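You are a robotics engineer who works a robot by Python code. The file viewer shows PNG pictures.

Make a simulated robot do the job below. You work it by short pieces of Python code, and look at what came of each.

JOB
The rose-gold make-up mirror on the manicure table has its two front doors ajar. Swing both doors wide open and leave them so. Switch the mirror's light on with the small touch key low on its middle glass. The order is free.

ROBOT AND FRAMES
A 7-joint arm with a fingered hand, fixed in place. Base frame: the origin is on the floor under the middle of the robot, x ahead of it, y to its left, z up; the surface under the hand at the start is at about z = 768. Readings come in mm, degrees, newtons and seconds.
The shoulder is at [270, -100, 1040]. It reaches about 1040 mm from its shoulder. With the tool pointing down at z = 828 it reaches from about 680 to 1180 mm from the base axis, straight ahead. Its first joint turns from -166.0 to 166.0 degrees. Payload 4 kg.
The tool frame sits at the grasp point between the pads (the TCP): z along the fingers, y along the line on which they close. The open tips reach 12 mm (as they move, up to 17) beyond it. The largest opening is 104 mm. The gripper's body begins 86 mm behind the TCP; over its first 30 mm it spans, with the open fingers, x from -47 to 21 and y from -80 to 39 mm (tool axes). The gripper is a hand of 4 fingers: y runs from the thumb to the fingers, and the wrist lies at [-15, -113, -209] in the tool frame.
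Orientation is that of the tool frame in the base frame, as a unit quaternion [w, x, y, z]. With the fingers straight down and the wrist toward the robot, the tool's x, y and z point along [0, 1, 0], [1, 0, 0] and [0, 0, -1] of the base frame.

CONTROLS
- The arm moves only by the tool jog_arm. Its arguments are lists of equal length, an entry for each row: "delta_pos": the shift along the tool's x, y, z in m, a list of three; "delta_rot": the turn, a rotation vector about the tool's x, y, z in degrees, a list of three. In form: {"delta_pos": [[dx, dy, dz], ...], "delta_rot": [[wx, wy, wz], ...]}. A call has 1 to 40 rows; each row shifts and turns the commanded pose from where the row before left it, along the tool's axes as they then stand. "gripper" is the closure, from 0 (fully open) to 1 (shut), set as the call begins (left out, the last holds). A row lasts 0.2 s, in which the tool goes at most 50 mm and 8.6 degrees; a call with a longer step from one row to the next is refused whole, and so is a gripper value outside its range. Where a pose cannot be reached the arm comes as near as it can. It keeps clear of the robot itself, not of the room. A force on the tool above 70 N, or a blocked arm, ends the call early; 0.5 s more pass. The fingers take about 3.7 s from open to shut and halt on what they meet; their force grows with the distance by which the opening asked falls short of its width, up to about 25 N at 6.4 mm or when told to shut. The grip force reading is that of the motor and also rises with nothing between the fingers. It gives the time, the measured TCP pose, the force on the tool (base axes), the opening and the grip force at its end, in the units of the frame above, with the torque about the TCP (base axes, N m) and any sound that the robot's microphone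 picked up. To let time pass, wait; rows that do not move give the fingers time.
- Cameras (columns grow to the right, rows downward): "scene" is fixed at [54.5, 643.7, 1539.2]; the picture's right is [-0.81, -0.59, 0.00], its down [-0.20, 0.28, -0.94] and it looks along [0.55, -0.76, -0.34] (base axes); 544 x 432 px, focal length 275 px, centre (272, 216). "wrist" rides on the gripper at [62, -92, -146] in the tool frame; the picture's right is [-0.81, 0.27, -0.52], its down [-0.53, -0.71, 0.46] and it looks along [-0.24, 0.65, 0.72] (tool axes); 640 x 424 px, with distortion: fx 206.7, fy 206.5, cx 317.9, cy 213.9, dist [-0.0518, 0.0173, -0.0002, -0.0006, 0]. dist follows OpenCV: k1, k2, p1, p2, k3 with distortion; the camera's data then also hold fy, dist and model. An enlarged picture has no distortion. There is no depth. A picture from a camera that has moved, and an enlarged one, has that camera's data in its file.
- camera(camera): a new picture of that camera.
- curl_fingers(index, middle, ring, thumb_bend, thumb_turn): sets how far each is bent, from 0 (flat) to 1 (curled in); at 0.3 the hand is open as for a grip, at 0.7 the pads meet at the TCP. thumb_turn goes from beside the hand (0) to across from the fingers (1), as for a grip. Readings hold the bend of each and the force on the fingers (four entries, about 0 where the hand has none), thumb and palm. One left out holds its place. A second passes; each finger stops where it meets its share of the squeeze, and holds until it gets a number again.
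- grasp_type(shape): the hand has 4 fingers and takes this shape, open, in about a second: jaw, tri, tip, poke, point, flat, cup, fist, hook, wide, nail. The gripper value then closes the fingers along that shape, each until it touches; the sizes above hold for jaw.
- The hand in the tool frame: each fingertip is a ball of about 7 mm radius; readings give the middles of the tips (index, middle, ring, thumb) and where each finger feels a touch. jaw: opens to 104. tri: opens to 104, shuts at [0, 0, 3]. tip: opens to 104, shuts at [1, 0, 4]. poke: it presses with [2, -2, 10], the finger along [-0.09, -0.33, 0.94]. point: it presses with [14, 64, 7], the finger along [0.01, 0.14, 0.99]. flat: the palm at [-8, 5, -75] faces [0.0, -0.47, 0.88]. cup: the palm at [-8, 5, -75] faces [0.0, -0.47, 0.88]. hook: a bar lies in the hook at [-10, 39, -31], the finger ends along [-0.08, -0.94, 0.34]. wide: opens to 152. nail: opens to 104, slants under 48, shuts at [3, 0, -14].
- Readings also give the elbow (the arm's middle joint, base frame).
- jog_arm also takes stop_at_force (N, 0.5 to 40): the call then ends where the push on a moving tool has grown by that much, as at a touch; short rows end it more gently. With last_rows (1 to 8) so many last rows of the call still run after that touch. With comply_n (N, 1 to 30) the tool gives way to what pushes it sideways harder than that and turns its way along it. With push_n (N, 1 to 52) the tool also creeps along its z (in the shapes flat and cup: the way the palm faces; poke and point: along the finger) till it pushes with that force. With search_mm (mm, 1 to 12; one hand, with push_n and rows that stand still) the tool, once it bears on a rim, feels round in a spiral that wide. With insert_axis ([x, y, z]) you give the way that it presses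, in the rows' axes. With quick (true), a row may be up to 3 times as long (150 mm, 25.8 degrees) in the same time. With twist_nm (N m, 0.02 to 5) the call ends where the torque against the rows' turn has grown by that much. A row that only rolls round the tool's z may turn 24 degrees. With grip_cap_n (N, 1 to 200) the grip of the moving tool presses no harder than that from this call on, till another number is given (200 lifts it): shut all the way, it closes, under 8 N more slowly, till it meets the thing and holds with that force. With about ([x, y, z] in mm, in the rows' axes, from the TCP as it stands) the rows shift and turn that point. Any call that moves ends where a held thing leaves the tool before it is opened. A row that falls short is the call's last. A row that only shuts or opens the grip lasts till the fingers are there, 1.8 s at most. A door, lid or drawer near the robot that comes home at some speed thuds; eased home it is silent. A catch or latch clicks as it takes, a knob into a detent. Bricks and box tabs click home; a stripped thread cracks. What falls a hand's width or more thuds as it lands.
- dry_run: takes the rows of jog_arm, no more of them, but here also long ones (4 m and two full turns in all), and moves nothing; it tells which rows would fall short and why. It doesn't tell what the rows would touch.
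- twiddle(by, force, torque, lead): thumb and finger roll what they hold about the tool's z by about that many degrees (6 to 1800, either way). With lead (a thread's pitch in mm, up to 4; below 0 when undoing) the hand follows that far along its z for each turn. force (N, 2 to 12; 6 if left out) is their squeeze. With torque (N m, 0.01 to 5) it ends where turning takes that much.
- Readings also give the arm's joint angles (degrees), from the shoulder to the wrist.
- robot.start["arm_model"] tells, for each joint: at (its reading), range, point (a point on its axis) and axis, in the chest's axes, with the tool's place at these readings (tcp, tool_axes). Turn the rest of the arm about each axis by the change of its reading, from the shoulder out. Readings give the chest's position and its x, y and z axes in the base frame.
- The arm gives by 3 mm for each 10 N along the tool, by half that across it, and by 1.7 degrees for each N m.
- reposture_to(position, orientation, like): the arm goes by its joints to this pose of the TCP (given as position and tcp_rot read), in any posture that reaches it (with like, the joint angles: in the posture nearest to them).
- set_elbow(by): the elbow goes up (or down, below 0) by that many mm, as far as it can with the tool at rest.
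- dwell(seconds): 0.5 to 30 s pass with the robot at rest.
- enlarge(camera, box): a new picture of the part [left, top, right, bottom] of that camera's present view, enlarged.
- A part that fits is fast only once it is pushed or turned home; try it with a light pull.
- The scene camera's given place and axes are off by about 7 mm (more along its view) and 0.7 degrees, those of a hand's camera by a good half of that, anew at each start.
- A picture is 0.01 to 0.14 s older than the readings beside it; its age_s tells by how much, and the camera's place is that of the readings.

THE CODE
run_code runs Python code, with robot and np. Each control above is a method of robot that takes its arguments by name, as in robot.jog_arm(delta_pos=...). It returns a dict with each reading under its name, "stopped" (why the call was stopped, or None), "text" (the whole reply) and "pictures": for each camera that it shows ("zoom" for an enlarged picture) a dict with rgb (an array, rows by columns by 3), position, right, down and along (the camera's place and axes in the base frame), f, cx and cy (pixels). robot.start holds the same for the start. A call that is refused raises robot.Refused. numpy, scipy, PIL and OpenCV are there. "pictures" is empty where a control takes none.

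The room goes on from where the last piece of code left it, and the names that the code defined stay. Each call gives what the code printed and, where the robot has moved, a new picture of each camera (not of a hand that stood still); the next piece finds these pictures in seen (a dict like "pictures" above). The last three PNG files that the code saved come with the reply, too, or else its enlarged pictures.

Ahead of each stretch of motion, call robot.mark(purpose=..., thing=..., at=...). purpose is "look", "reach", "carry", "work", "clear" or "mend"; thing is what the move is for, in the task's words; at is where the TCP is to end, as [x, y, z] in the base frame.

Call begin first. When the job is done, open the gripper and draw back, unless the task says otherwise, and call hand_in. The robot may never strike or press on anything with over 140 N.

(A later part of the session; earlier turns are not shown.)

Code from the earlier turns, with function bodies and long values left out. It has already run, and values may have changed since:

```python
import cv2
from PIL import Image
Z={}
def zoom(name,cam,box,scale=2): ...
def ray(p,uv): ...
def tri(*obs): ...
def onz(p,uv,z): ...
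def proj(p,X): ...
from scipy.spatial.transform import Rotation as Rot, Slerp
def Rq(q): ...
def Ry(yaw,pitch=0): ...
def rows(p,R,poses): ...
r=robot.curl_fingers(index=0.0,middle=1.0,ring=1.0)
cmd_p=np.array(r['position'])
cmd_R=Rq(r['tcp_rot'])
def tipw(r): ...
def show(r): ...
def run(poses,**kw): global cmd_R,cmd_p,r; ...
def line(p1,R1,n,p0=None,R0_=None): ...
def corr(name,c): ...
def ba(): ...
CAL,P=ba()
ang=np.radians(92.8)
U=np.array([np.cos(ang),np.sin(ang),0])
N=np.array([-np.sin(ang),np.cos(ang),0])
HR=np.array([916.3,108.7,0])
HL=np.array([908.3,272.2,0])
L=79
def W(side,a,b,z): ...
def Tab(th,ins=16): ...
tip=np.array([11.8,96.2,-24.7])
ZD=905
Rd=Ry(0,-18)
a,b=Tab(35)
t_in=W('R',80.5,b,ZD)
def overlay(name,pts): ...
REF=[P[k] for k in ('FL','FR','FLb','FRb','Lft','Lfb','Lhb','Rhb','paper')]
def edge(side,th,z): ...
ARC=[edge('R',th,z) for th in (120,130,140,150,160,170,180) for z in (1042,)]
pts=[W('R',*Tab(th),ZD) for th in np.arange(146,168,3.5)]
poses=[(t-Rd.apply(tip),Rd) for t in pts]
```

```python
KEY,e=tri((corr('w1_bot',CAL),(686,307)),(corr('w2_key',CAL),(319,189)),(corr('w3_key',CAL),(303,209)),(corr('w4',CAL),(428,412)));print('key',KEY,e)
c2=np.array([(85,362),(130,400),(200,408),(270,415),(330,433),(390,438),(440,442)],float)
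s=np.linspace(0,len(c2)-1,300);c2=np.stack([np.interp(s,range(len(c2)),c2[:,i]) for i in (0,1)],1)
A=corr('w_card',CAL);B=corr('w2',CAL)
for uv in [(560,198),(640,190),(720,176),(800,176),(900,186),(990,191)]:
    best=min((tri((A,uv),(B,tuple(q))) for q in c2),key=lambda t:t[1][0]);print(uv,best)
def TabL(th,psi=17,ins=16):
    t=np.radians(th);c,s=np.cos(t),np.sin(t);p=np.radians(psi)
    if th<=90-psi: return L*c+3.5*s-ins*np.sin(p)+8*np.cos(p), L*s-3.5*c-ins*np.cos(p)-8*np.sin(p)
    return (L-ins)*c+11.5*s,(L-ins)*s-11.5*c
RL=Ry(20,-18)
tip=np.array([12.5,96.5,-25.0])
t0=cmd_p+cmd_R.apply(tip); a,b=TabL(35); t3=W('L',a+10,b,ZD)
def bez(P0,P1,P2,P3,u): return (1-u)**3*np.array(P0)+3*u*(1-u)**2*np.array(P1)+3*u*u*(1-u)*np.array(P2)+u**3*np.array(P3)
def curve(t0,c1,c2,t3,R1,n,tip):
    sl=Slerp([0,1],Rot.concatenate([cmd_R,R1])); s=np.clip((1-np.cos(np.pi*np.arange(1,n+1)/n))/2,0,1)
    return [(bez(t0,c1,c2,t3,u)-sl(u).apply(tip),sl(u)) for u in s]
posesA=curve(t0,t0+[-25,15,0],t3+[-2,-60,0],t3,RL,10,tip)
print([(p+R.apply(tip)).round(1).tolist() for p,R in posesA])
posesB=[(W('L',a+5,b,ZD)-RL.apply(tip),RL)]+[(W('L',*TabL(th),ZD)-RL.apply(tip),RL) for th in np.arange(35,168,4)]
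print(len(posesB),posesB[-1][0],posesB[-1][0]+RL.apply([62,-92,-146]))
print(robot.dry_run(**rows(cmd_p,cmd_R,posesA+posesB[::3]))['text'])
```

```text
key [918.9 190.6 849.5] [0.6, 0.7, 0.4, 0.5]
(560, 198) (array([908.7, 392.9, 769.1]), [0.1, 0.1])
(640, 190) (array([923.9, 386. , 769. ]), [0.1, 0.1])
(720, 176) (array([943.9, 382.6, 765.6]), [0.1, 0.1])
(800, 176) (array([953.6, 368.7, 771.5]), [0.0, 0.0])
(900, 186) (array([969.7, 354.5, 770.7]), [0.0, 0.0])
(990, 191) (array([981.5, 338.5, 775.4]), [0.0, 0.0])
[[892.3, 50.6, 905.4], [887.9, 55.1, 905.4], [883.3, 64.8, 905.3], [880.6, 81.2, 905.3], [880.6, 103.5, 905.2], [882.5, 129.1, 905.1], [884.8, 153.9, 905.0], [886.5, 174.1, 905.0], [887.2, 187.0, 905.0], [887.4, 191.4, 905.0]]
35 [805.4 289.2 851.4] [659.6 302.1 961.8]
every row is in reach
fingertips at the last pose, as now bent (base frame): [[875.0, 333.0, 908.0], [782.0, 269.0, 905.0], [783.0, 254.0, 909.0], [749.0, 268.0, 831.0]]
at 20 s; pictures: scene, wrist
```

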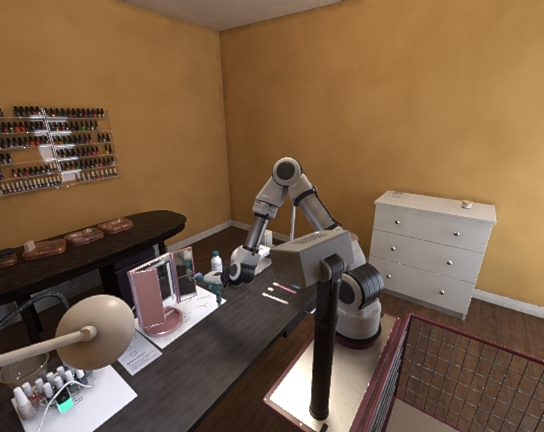

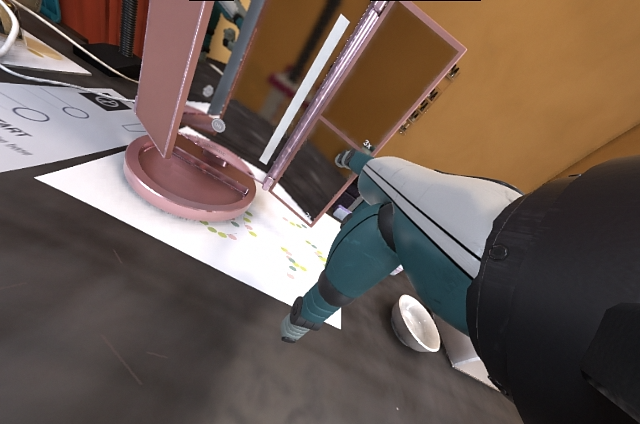

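```python
robot.mark(purpose='reach',thing="mirror's left door",at=posesA[-1][0].round().tolist())
run(posesA)
if not r['stopped'] and r['finger forces'][0]<1:
    pB=posesB[:28]
    robot.mark(purpose='work',thing="mirror's left door",at=pB[-1][0].round().tolist())
    run(pB,stop_at_force=2.2)
REF=[P[k] for k in ('FL','FR','FLb','FRb','paper')]+[KEY]
ARC=[edge(s_,th,z) for s_ in 'LR' for th in (120,130,140,150,160,170,180) for z in (1042,813)]
zoom('s5','scene',[100,240,220,360]);overlay('s5',REF+ARC);zoom('w5','wrist',[170,0,520,280]);overlay('w5',REF+ARC)
```

```text
t 22.1 stopped None pos [813.8, 151.2, 852.4] tip [889.  190.7 906.5] tip_tool [11.6, 96.8, -25.3] F [-0.3, -0.1, 0.4] ff [0.0, 0.0, 0.0, 0.0, 0.0, 0.0] bend [0.0, 1.0, 1.0, 0.3, 0.97] q [11.6, 44.9, 44.8, 128.1, 27.0, -47.2, -43.0]
   torque: [-0.04, 0.02, 0.0]
   joints allow a turn about the tool's z of: [340.0, -240.0]
   cmd [812.7 150.9 851.4] rot err [-0.1 -0.2 -0.2]
t 28.4 stopped None pos [782.1, 268.7, 852.3] tip [857.  307.2 905.9] tip_tool [10.1, 96.1, -24.8] F [-0.1, -0.6, -0.7] ff [0.4, 0.1, 0.0, 0.1, 0.0, 0.0] bend [0.01, 1.0, 1.0, 0.3, 0.97] q [-3.9, 47.8, 45.5, 121.8, 40.6, -53.3, -46.7]
   torque: [0.03, -0.02, -0.01]
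   touch: [[14.7, 103.2, -23.3], -, -, -]
   joints allow a turn about the tool's z of: [320.0, -240.0]
   cmd [781.7 269.2 851.4] rot err [-0.1 -0.3  0.2]
s5 3.60 times; it has an f, cx and cy of its own (864, 1088, 3)
w5 1.45 times; it has an f, cx and cy of its own (844, 1280, 3)
at 29 s; pictures: scene, wrist, s5.png, w5.png
```

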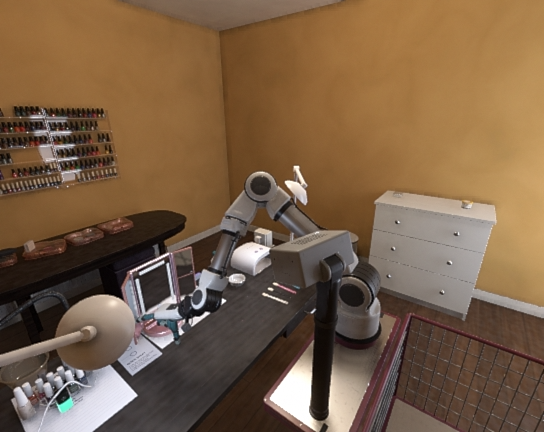

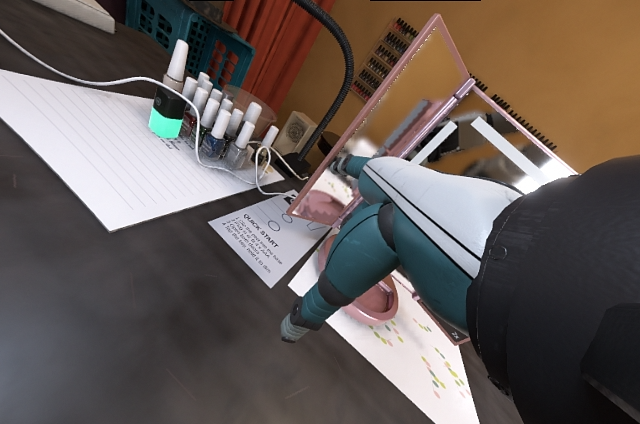

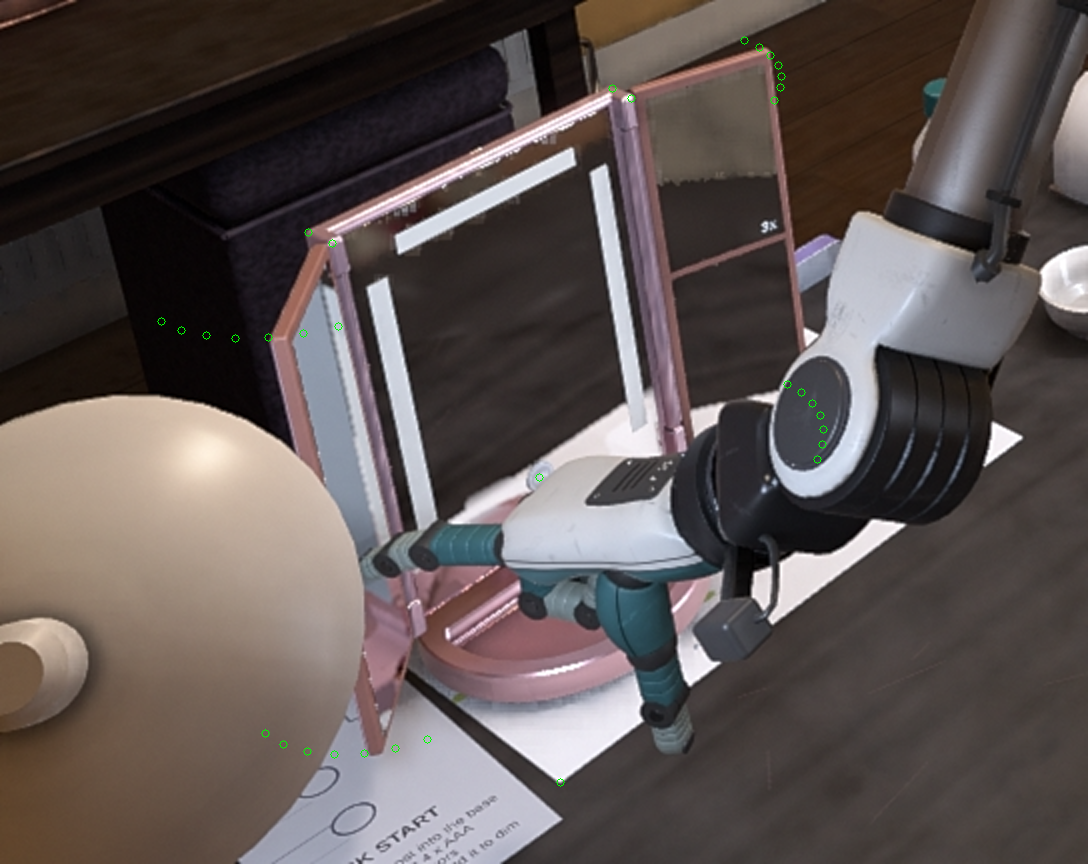

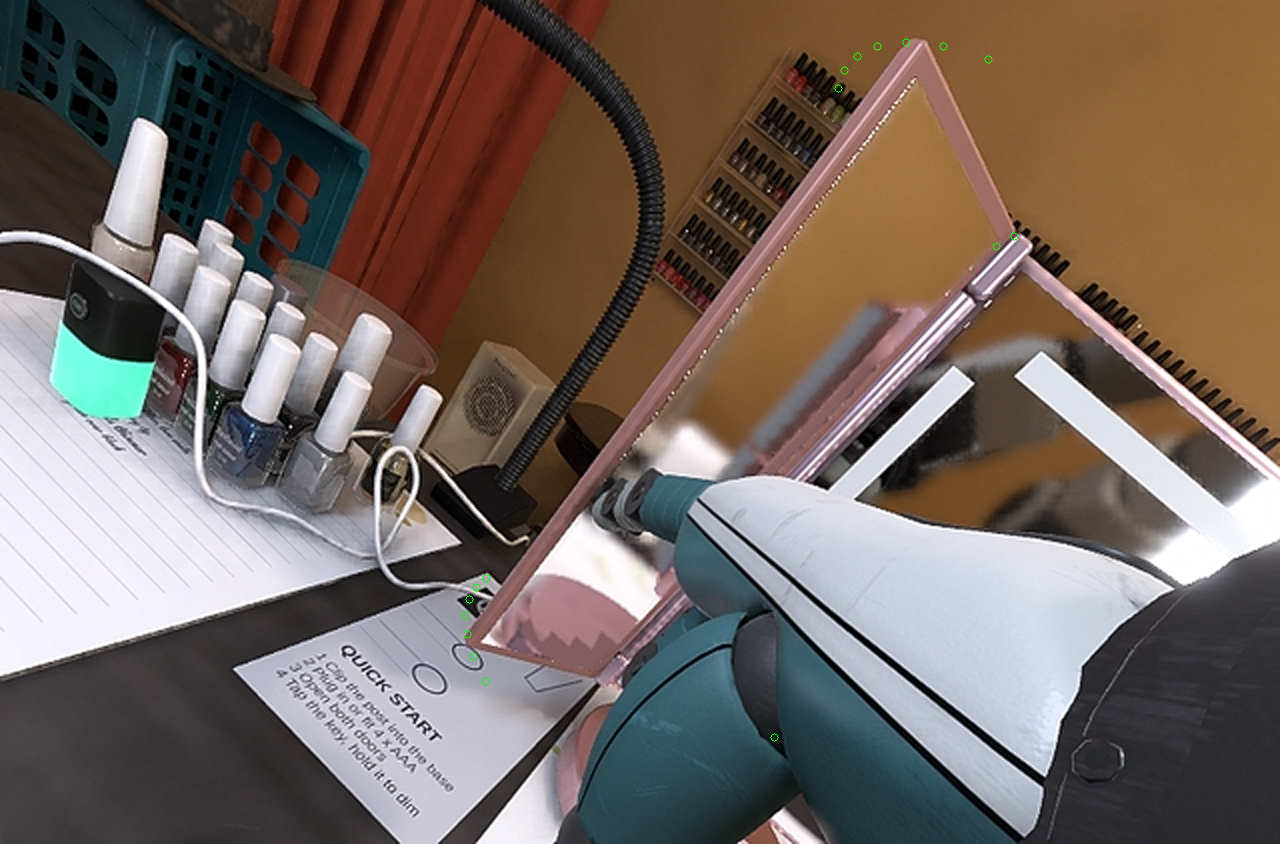

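```python
pB=posesB[28:]
robot.mark(purpose='work',thing="mirror's left door",at=pB[-1][0].round().tolist())
run(pB,stop_at_force=1.6)
if not r['stopped']:
    RK=Ry(5,-5); tip=np.array([11.8,96.2,-24.7])
    t0=cmd_p+cmd_R.apply(tip); t3=KEY+N*24
    posesK=curve(t0,t0+[-28,-15,0],t3+N*30+[0,15,8],t3,RK,11,tip)
    print([(p+R.apply(tip)).round(0).tolist() for p,R in posesK]); print('thumb z',[round((p+R.apply([0,-60,2]))[2]) for p,R in posesK])
    d=robot.dry_run(**rows(cmd_p,cmd_R,posesK))['text'];print(d)
    if d.startswith('every row'):
        robot.mark(purpose='reach',thing="touch key",at=posesK[-1][0].round().tolist())
        run(posesK)
zoom('s6','scene',[100,240,220,360]);overlay('s6',REF+ARC);zoom('w6','wrist',[170,0,560,280]);overlay('w6',REF+ARC)
zoom('w6_key','wrist',[300,130,400,196]);overlay('w6_key',[KEY,tipw(r)])
```

```text
t 30.6 stopped None pos [807.0, 288.9, 850.8] tip [883.9 322.2 901.7] tip_tool [4.5, 95.3, -22.5] F [-0.8, -0.2, -0.6] ff [0.1, 0.0, 0.0, 0.0, 0.1, 0.0] bend [0.02, 1.0, 1.0, 0.3, 0.97] q [-6.0, 49.2, 44.1, 116.2, 42.5, -50.6, -49.6]
   torque: [-0.01, -0.03, 0.03]
   joints allow a turn about the tool's z of: [320.0, -240.0]
   cmd [805.4 289.2 851.4] rot err [-0.3 -0.1  0.2]
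[[878.0, 328.0, 905.0], [874.0, 324.0, 904.0], [869.0, 314.0, 901.0], [865.0, 296.0, 895.0], [865.0, 272.0, 885.0], [868.0, 245.0, 875.0], [874.0, 221.0, 864.0], [881.0, 204.0, 857.0], [888.0, 194.0, 852.0], [893.0, 190.0, 850.0], [895.0, 189.0, 849.0]]
thumb z [832, 833, 833, 830, 826, 820, 814, 810, 809, 809, 809]
every row is in reach
fingertips at the last pose, as now bent (base frame): [[894.0, 182.0, 849.0], [792.0, 158.0, 874.0], [790.0, 143.0, 879.0], [744.0, 164.0, 810.0]]
t 33.4 stopped None pos [803.5, 168.3, 818.0] tip [895.6 188.5 851.2] tip_tool [12.1, 96.1, -24.9] F [-0.4, -0.1, -0.1] ff [0.0, 0.0, 0.1, 0.0, 0.0, 0.0] bend [0.0, 1.0, 1.0, 0.3, 0.97] q [1.6, 46.2, 41.5, 120.2, 58.3, -45.4, -52.4]
   torque: [0.0, -0.05, 0.0]
   joints allow a turn about the tool's z of: [320.0, -240.0]
   cmd [802.7 169.5 816.5] rot err [-0.4 -0.1 -0.2]
s6 3.60 times; it has an f, cx and cy of its own (864, 1088, 3)
w6 1.45 times; it has an f, cx and cy of its own (844, 1280, 3)
w6_key 6.27 times; it has an f, cx and cy of its own (844, 1280, 3)
at 33 s; pictures: scene, wrist, s6.png, w6.png, w6_key.png
```

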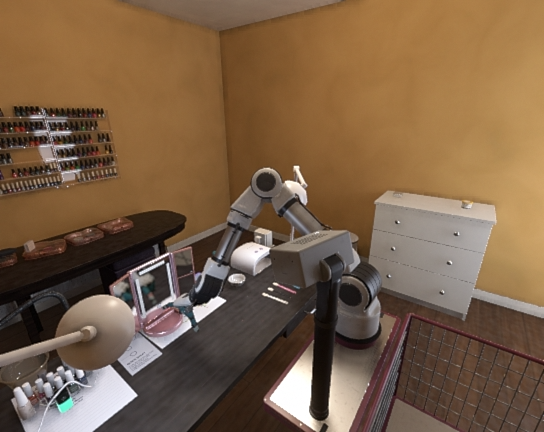

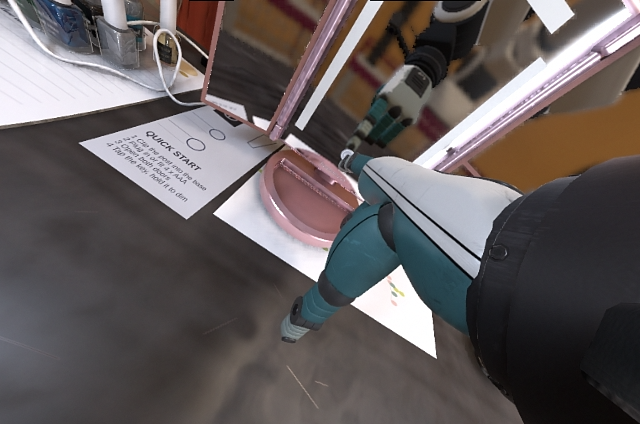

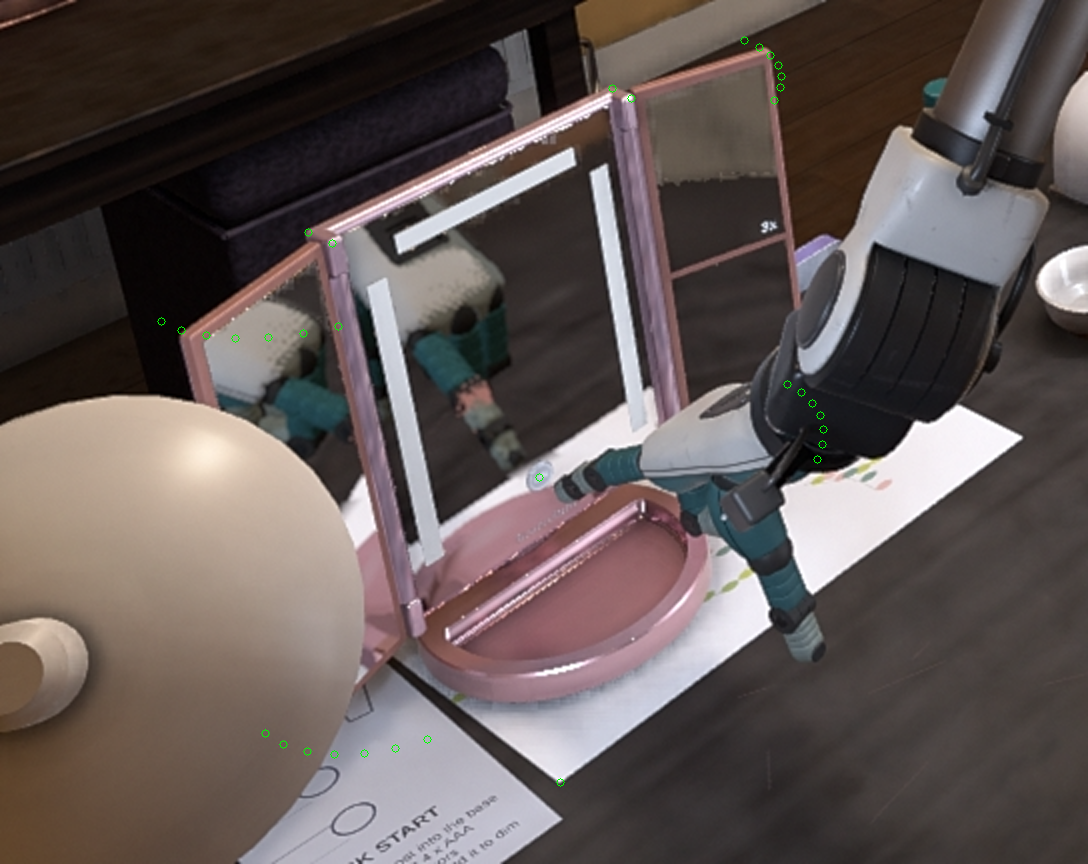

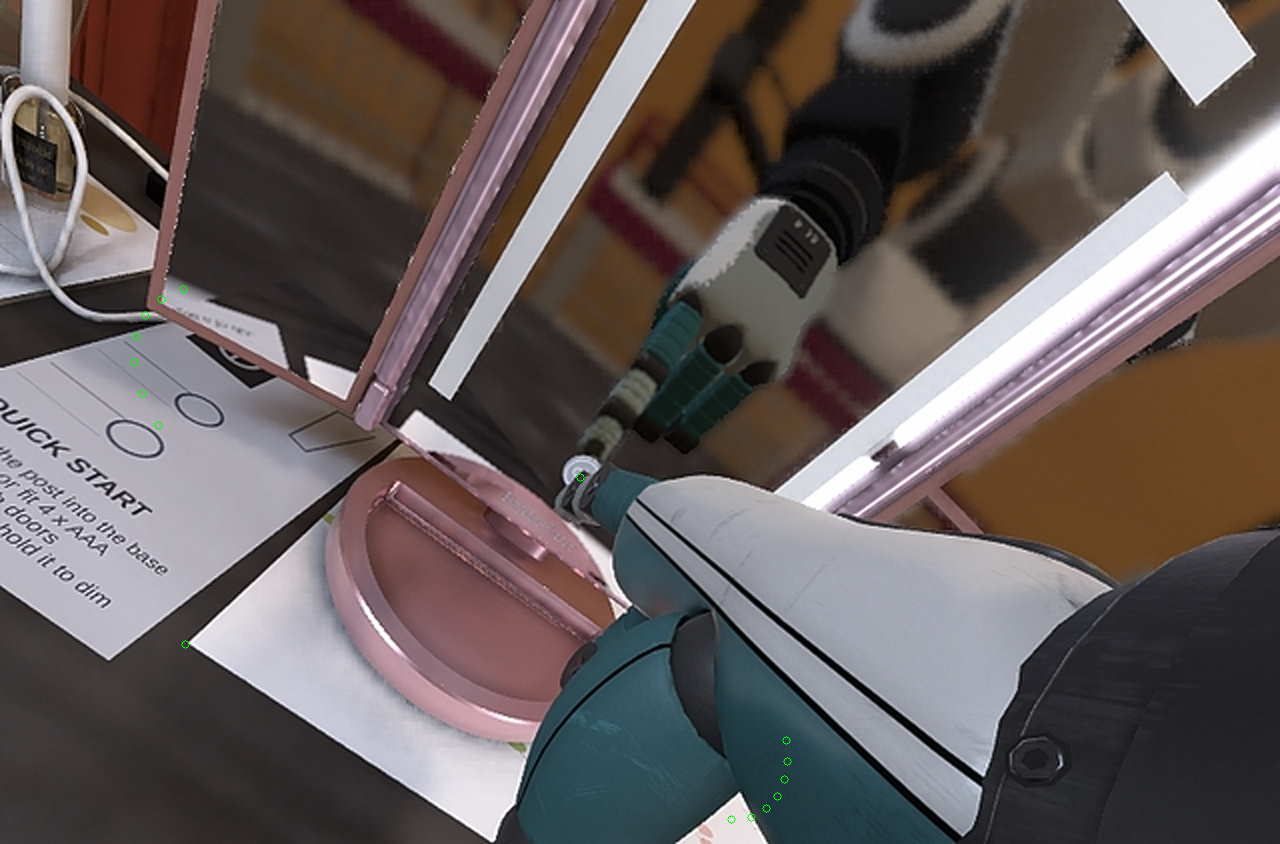

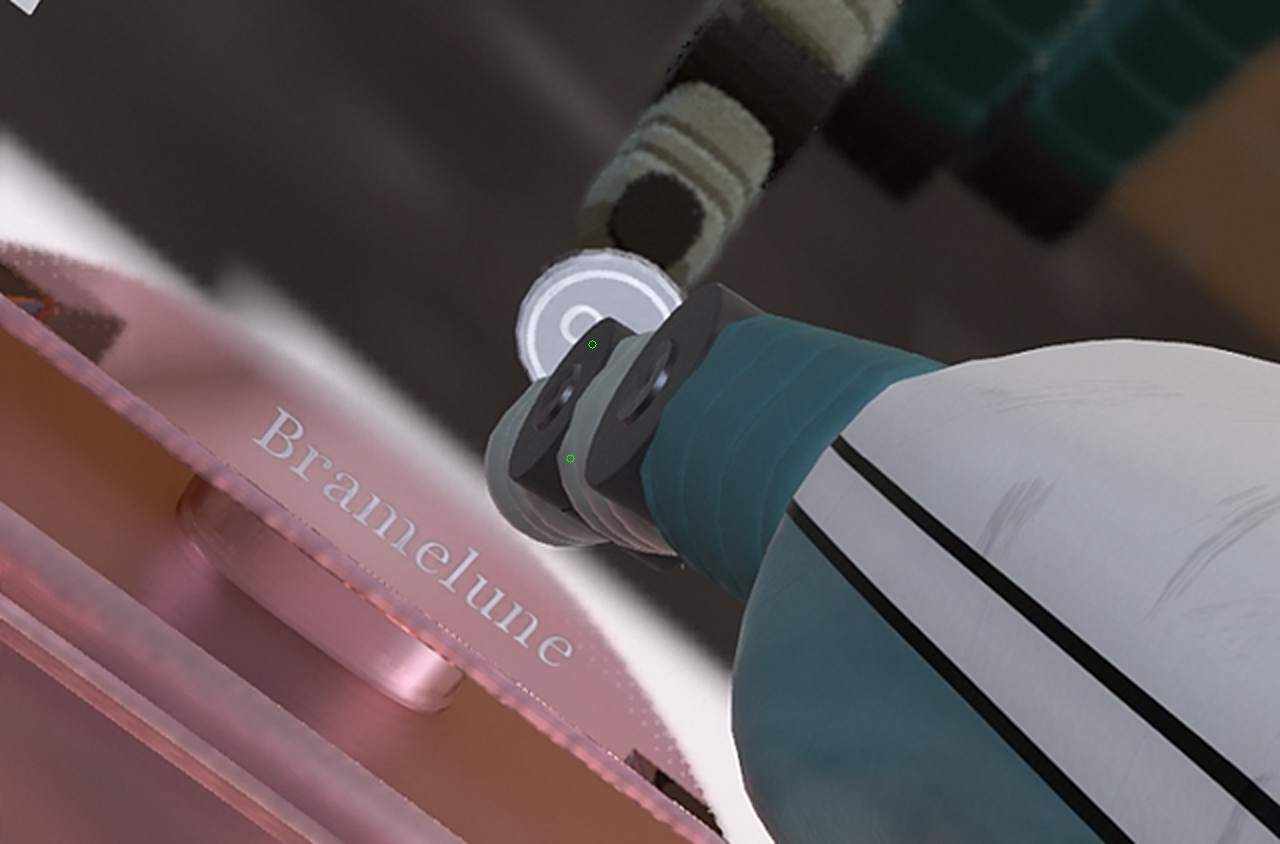

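```python
def led(name):
    im=Z[name]['rgb']; return [im[v-3:v+4,u-3:u+4].reshape(-1,3).mean(0).round().tolist() for u,v in [(485,200),(400,390),(615,280),(540,470),(250,600),(700,830)]]
print('before',led('s6'))
tnow=tipw(r); goal=KEY+N*5.2+[0,0,0.5]; dv=goal-tnow; D=np.linalg.norm(dv); u=dv/D; print(dv,D)
ss=[4.5,9.3,13,15.8,D,D-5,D-12,D-20]
poses=[(cmd_p+u*s,cmd_R) for s in ss]
robot.mark(purpose='work',thing='touch key',at=poses[4][0].round().tolist())
run(poses,stop_at_force=1.5,last_rows=3)
zoom('s7','scene',[100,240,220,360]);print('after',led('s7'));overlay('s7',REF[:-1]+ARC);zoom('w7','wrist',[170,0,560,280]);
```

```text
before [[213.0, 218.0, 227.0], [200.0, 204.0, 212.0], [213.0, 218.0, 228.0], [173.0, 178.0, 196.0], [163.0, 146.0, 132.0], [55.0, 50.0, 50.0]]
[18.1  1.8 -1.3] 18.24477327720168
t 35.7 stopped None pos [802.1, 169.2, 816.5] tip [894.1 188.1 849.7] tip_tool [10.7, 95.9, -24.6] F [-0.8, 0.4, 0.3] ff [0.1, 0.1, 0.0, 0.0, 0.1, 0.1] bend [0.0, 1.0, 1.0, 0.3, 0.97] q [1.1, 46.0, 40.9, 120.4, 58.1, -45.3, -51.8]
   torque: [0.0, -0.02, -0.02]
   joints allow a turn about the tool's z of: [320.0, -240.0]
   heard: click
   cmd [800.9 169.3 816.6] rot err [-0.3 -0.3 -0.1]
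s7 3.60 times; it has an f, cx and cy of its own (864, 1088, 3)
after [[255.0, 255.0, 255.0], [255.0, 255.0, 255.0], [255.0, 255.0, 255.0], [170.0, 174.0, 190.0], [152.0, 136.0, 124.0], [59.0, 54.0, 53.0]]
w7 1.45 times; it has an f, cx and cy of its own (844, 1280, 3)
at 36 s; pictures: scene, wrist, s7.png, w7.png
```

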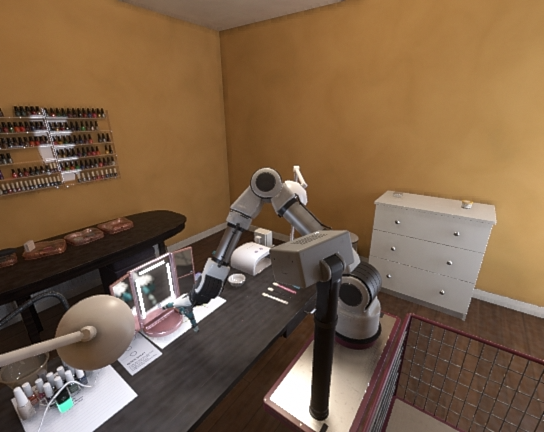

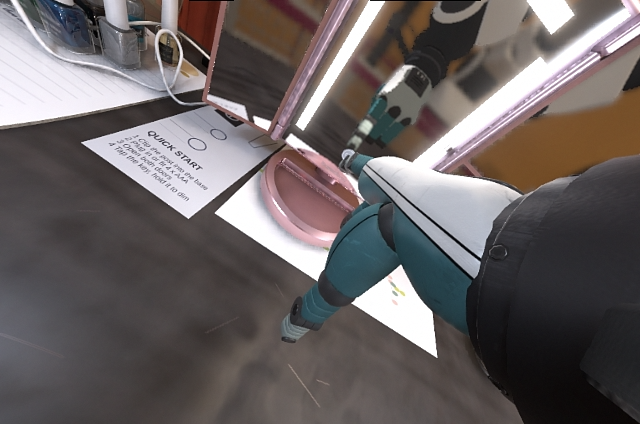

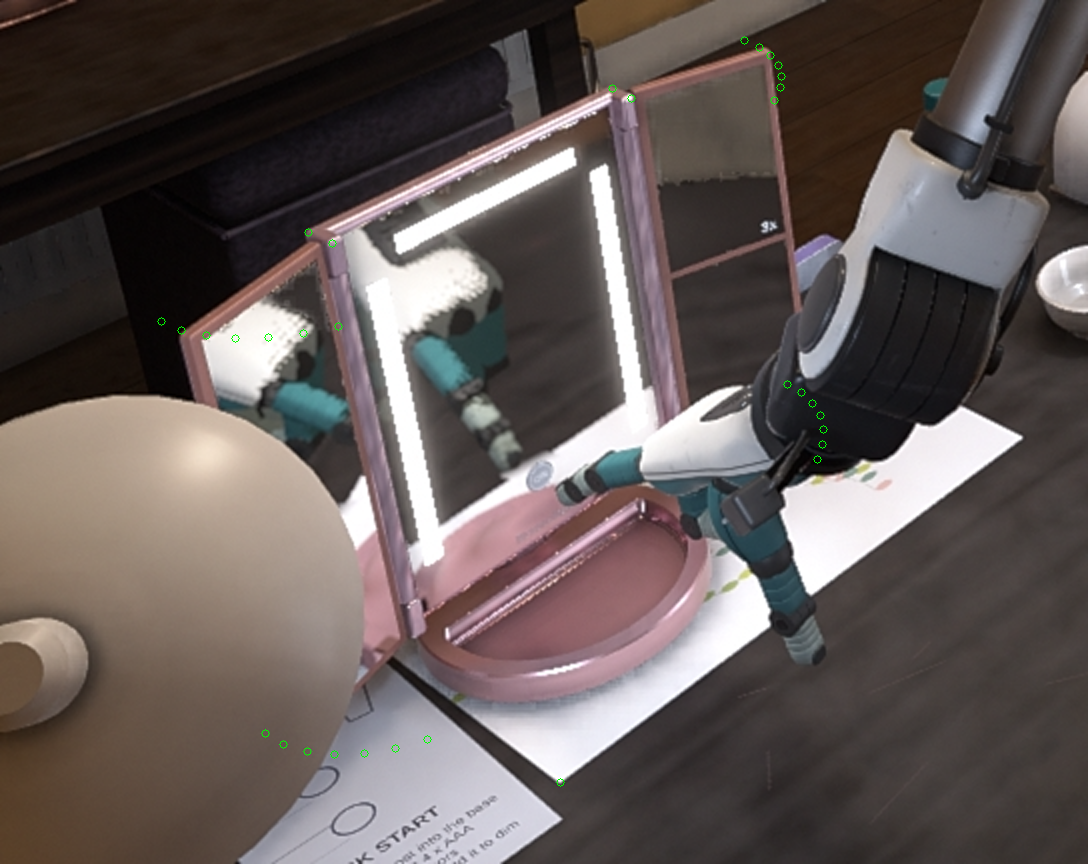

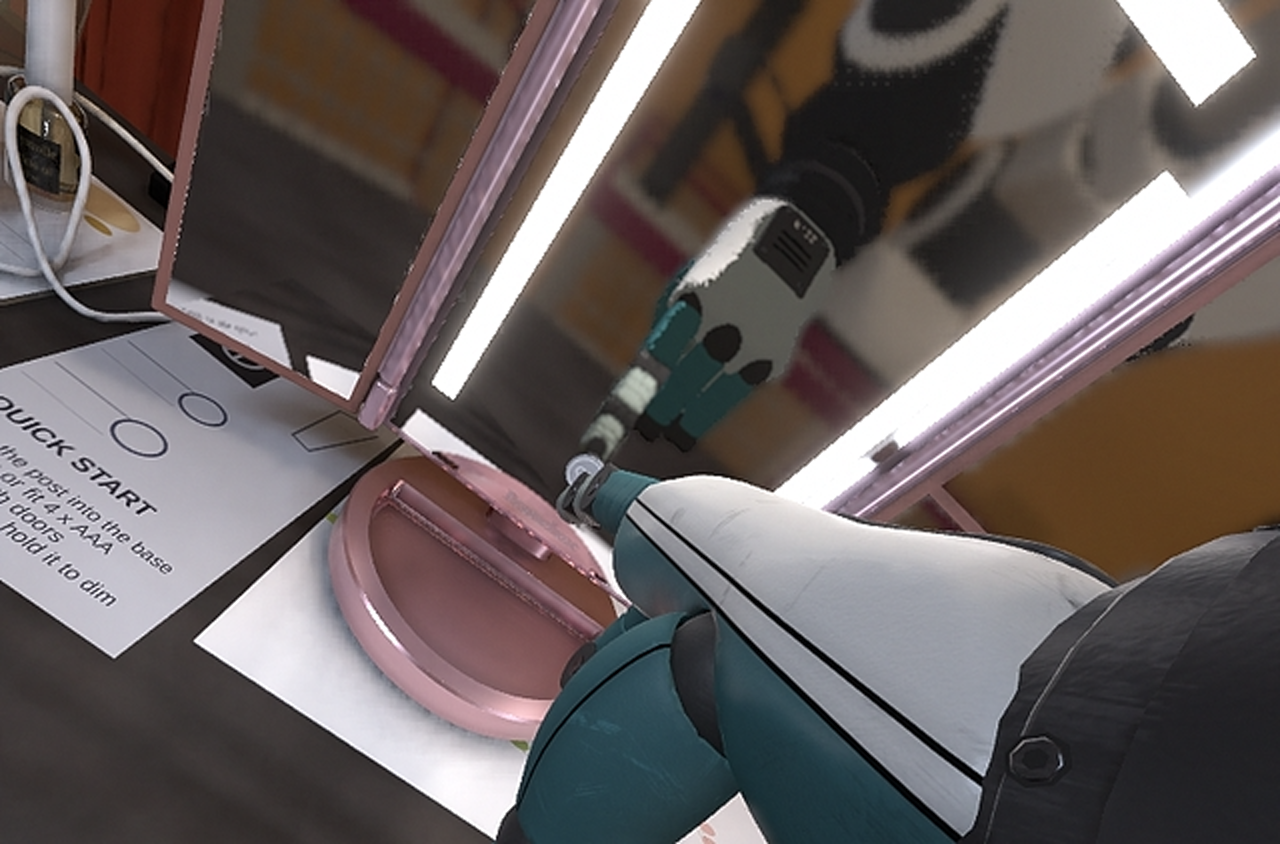

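```python
pe=np.array([700,110,960.]); poses=line(pe,Ry(5,0),9)
d=robot.dry_run(**rows(cmd_p,cmd_R,poses))['text'];print(d)
if d.startswith('every row'):
    robot.mark(purpose='clear',thing='make-up mirror',at=pe.tolist())
    run(poses,gripper=0.0); print(r['finger_gap'],r['shape'])
zoom('s8','scene',[100,240,220,360]);print('led',led('s8'));overlay('s8',REF[:-1]+ARC);zoom('w8','wrist',[150,0,450,220]);overlay('w8',REF[:-1]+ARC)
```

```text
every row is in reach
fingertips at the last pose, as now bent (base frame): [[795.0, 129.0, 986.0], [694.0, 99.0, 1018.0], [692.0, 84.0, 1023.0], [640.0, 105.0, 958.0]]
t 37.9 stopped None pos [700.5, 109.3, 958.3] tip [758.4 120.7 955.9] tip_tool [6.2, 58.7, 2.8] F [0.2, -0.3, -0.3] ff [0.0, 0.1, 0.1, 0.0, 0.0, 0.1] bend [0.3, 0.3, 0.3, 0.33, 0.97] q [13.2, 14.4, 48.6, 134.1, 90.1, -26.5, -72.7]
   torque: [0.02, 0.03, 0.02]
   joints allow a turn about the tool's z of: [320.0, -250.0]
   cmd [700. 110. 960.] rot err [-0.2 -0.4  0.1]
101.3 jaw
s8 3.60 times; it has an f, cx and cy of its own (864, 1088, 3)
led [[255.0, 255.0, 255.0], [255.0, 255.0, 255.0], [255.0, 255.0, 255.0], [174.0, 175.0, 191.0], [143.0, 127.0, 116.0], [65.0, 59.0, 58.0]]
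w8 1.85 times; it has an f, cx and cy of its own (844, 1280, 3)
at 38 s; pictures: scene, wrist, s8.png, w8.png
```

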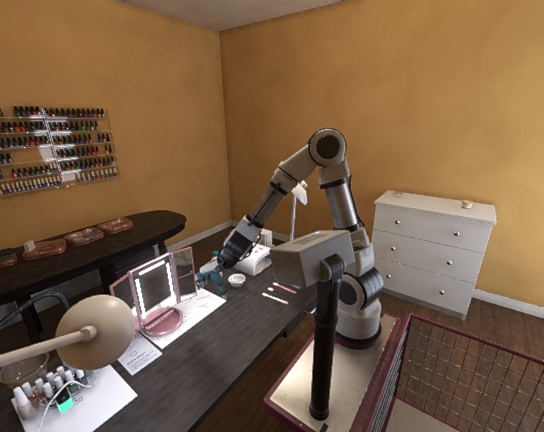

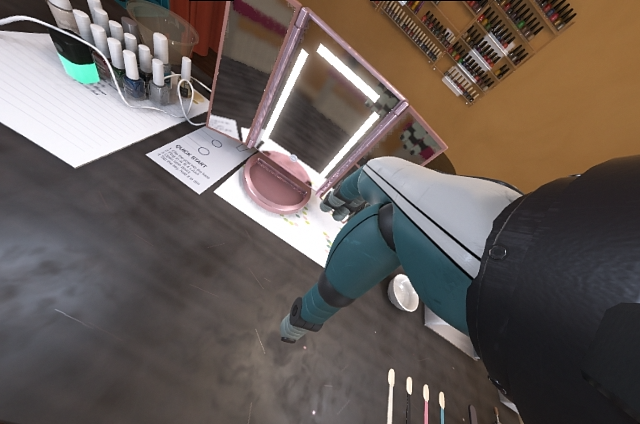

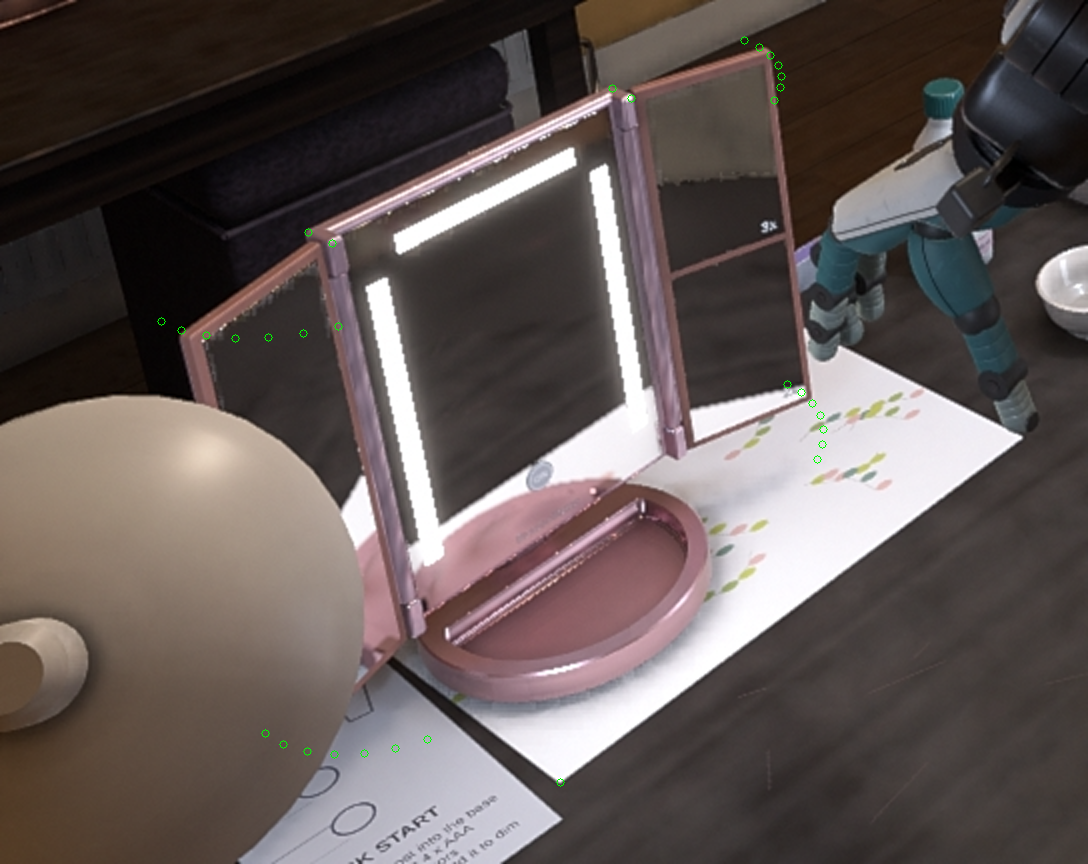

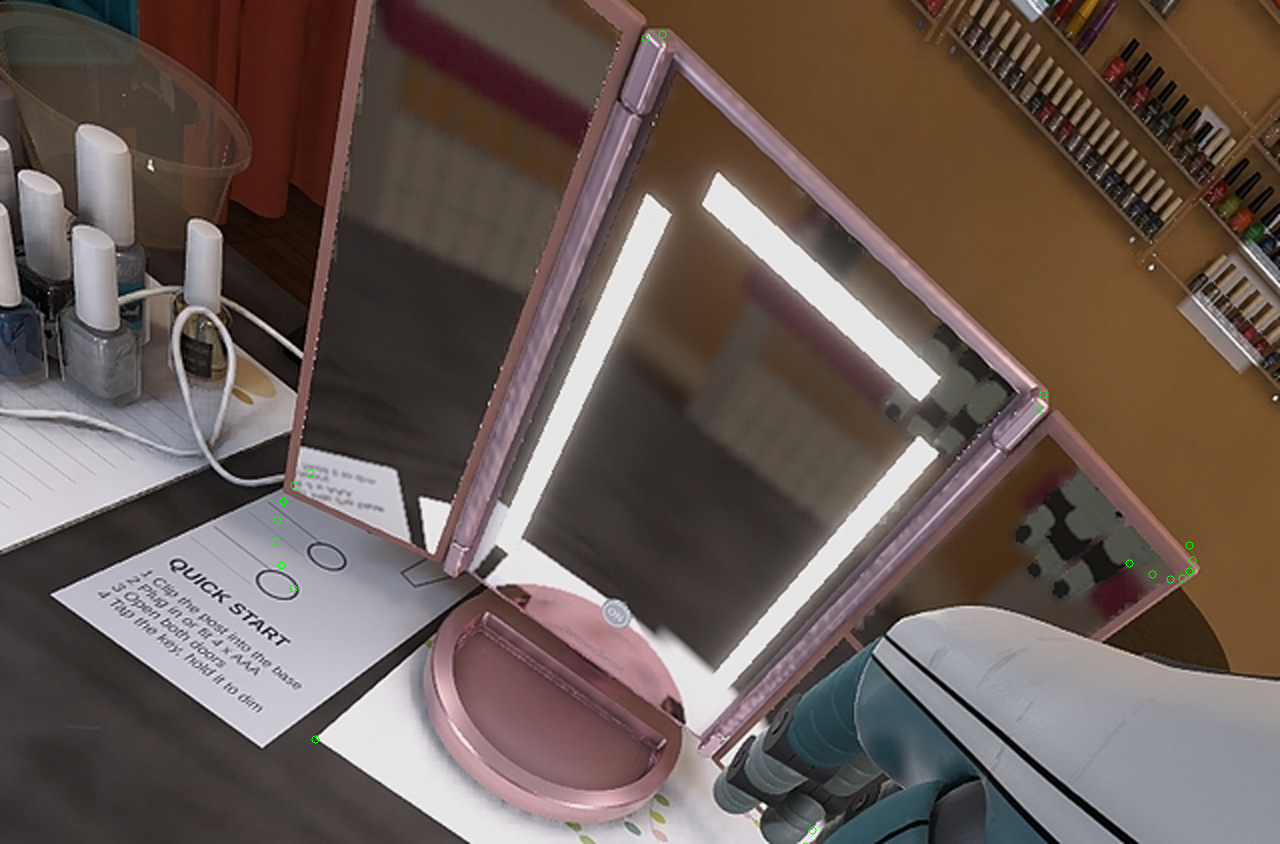

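Request:
hand_in()

```text
Handed in.
```

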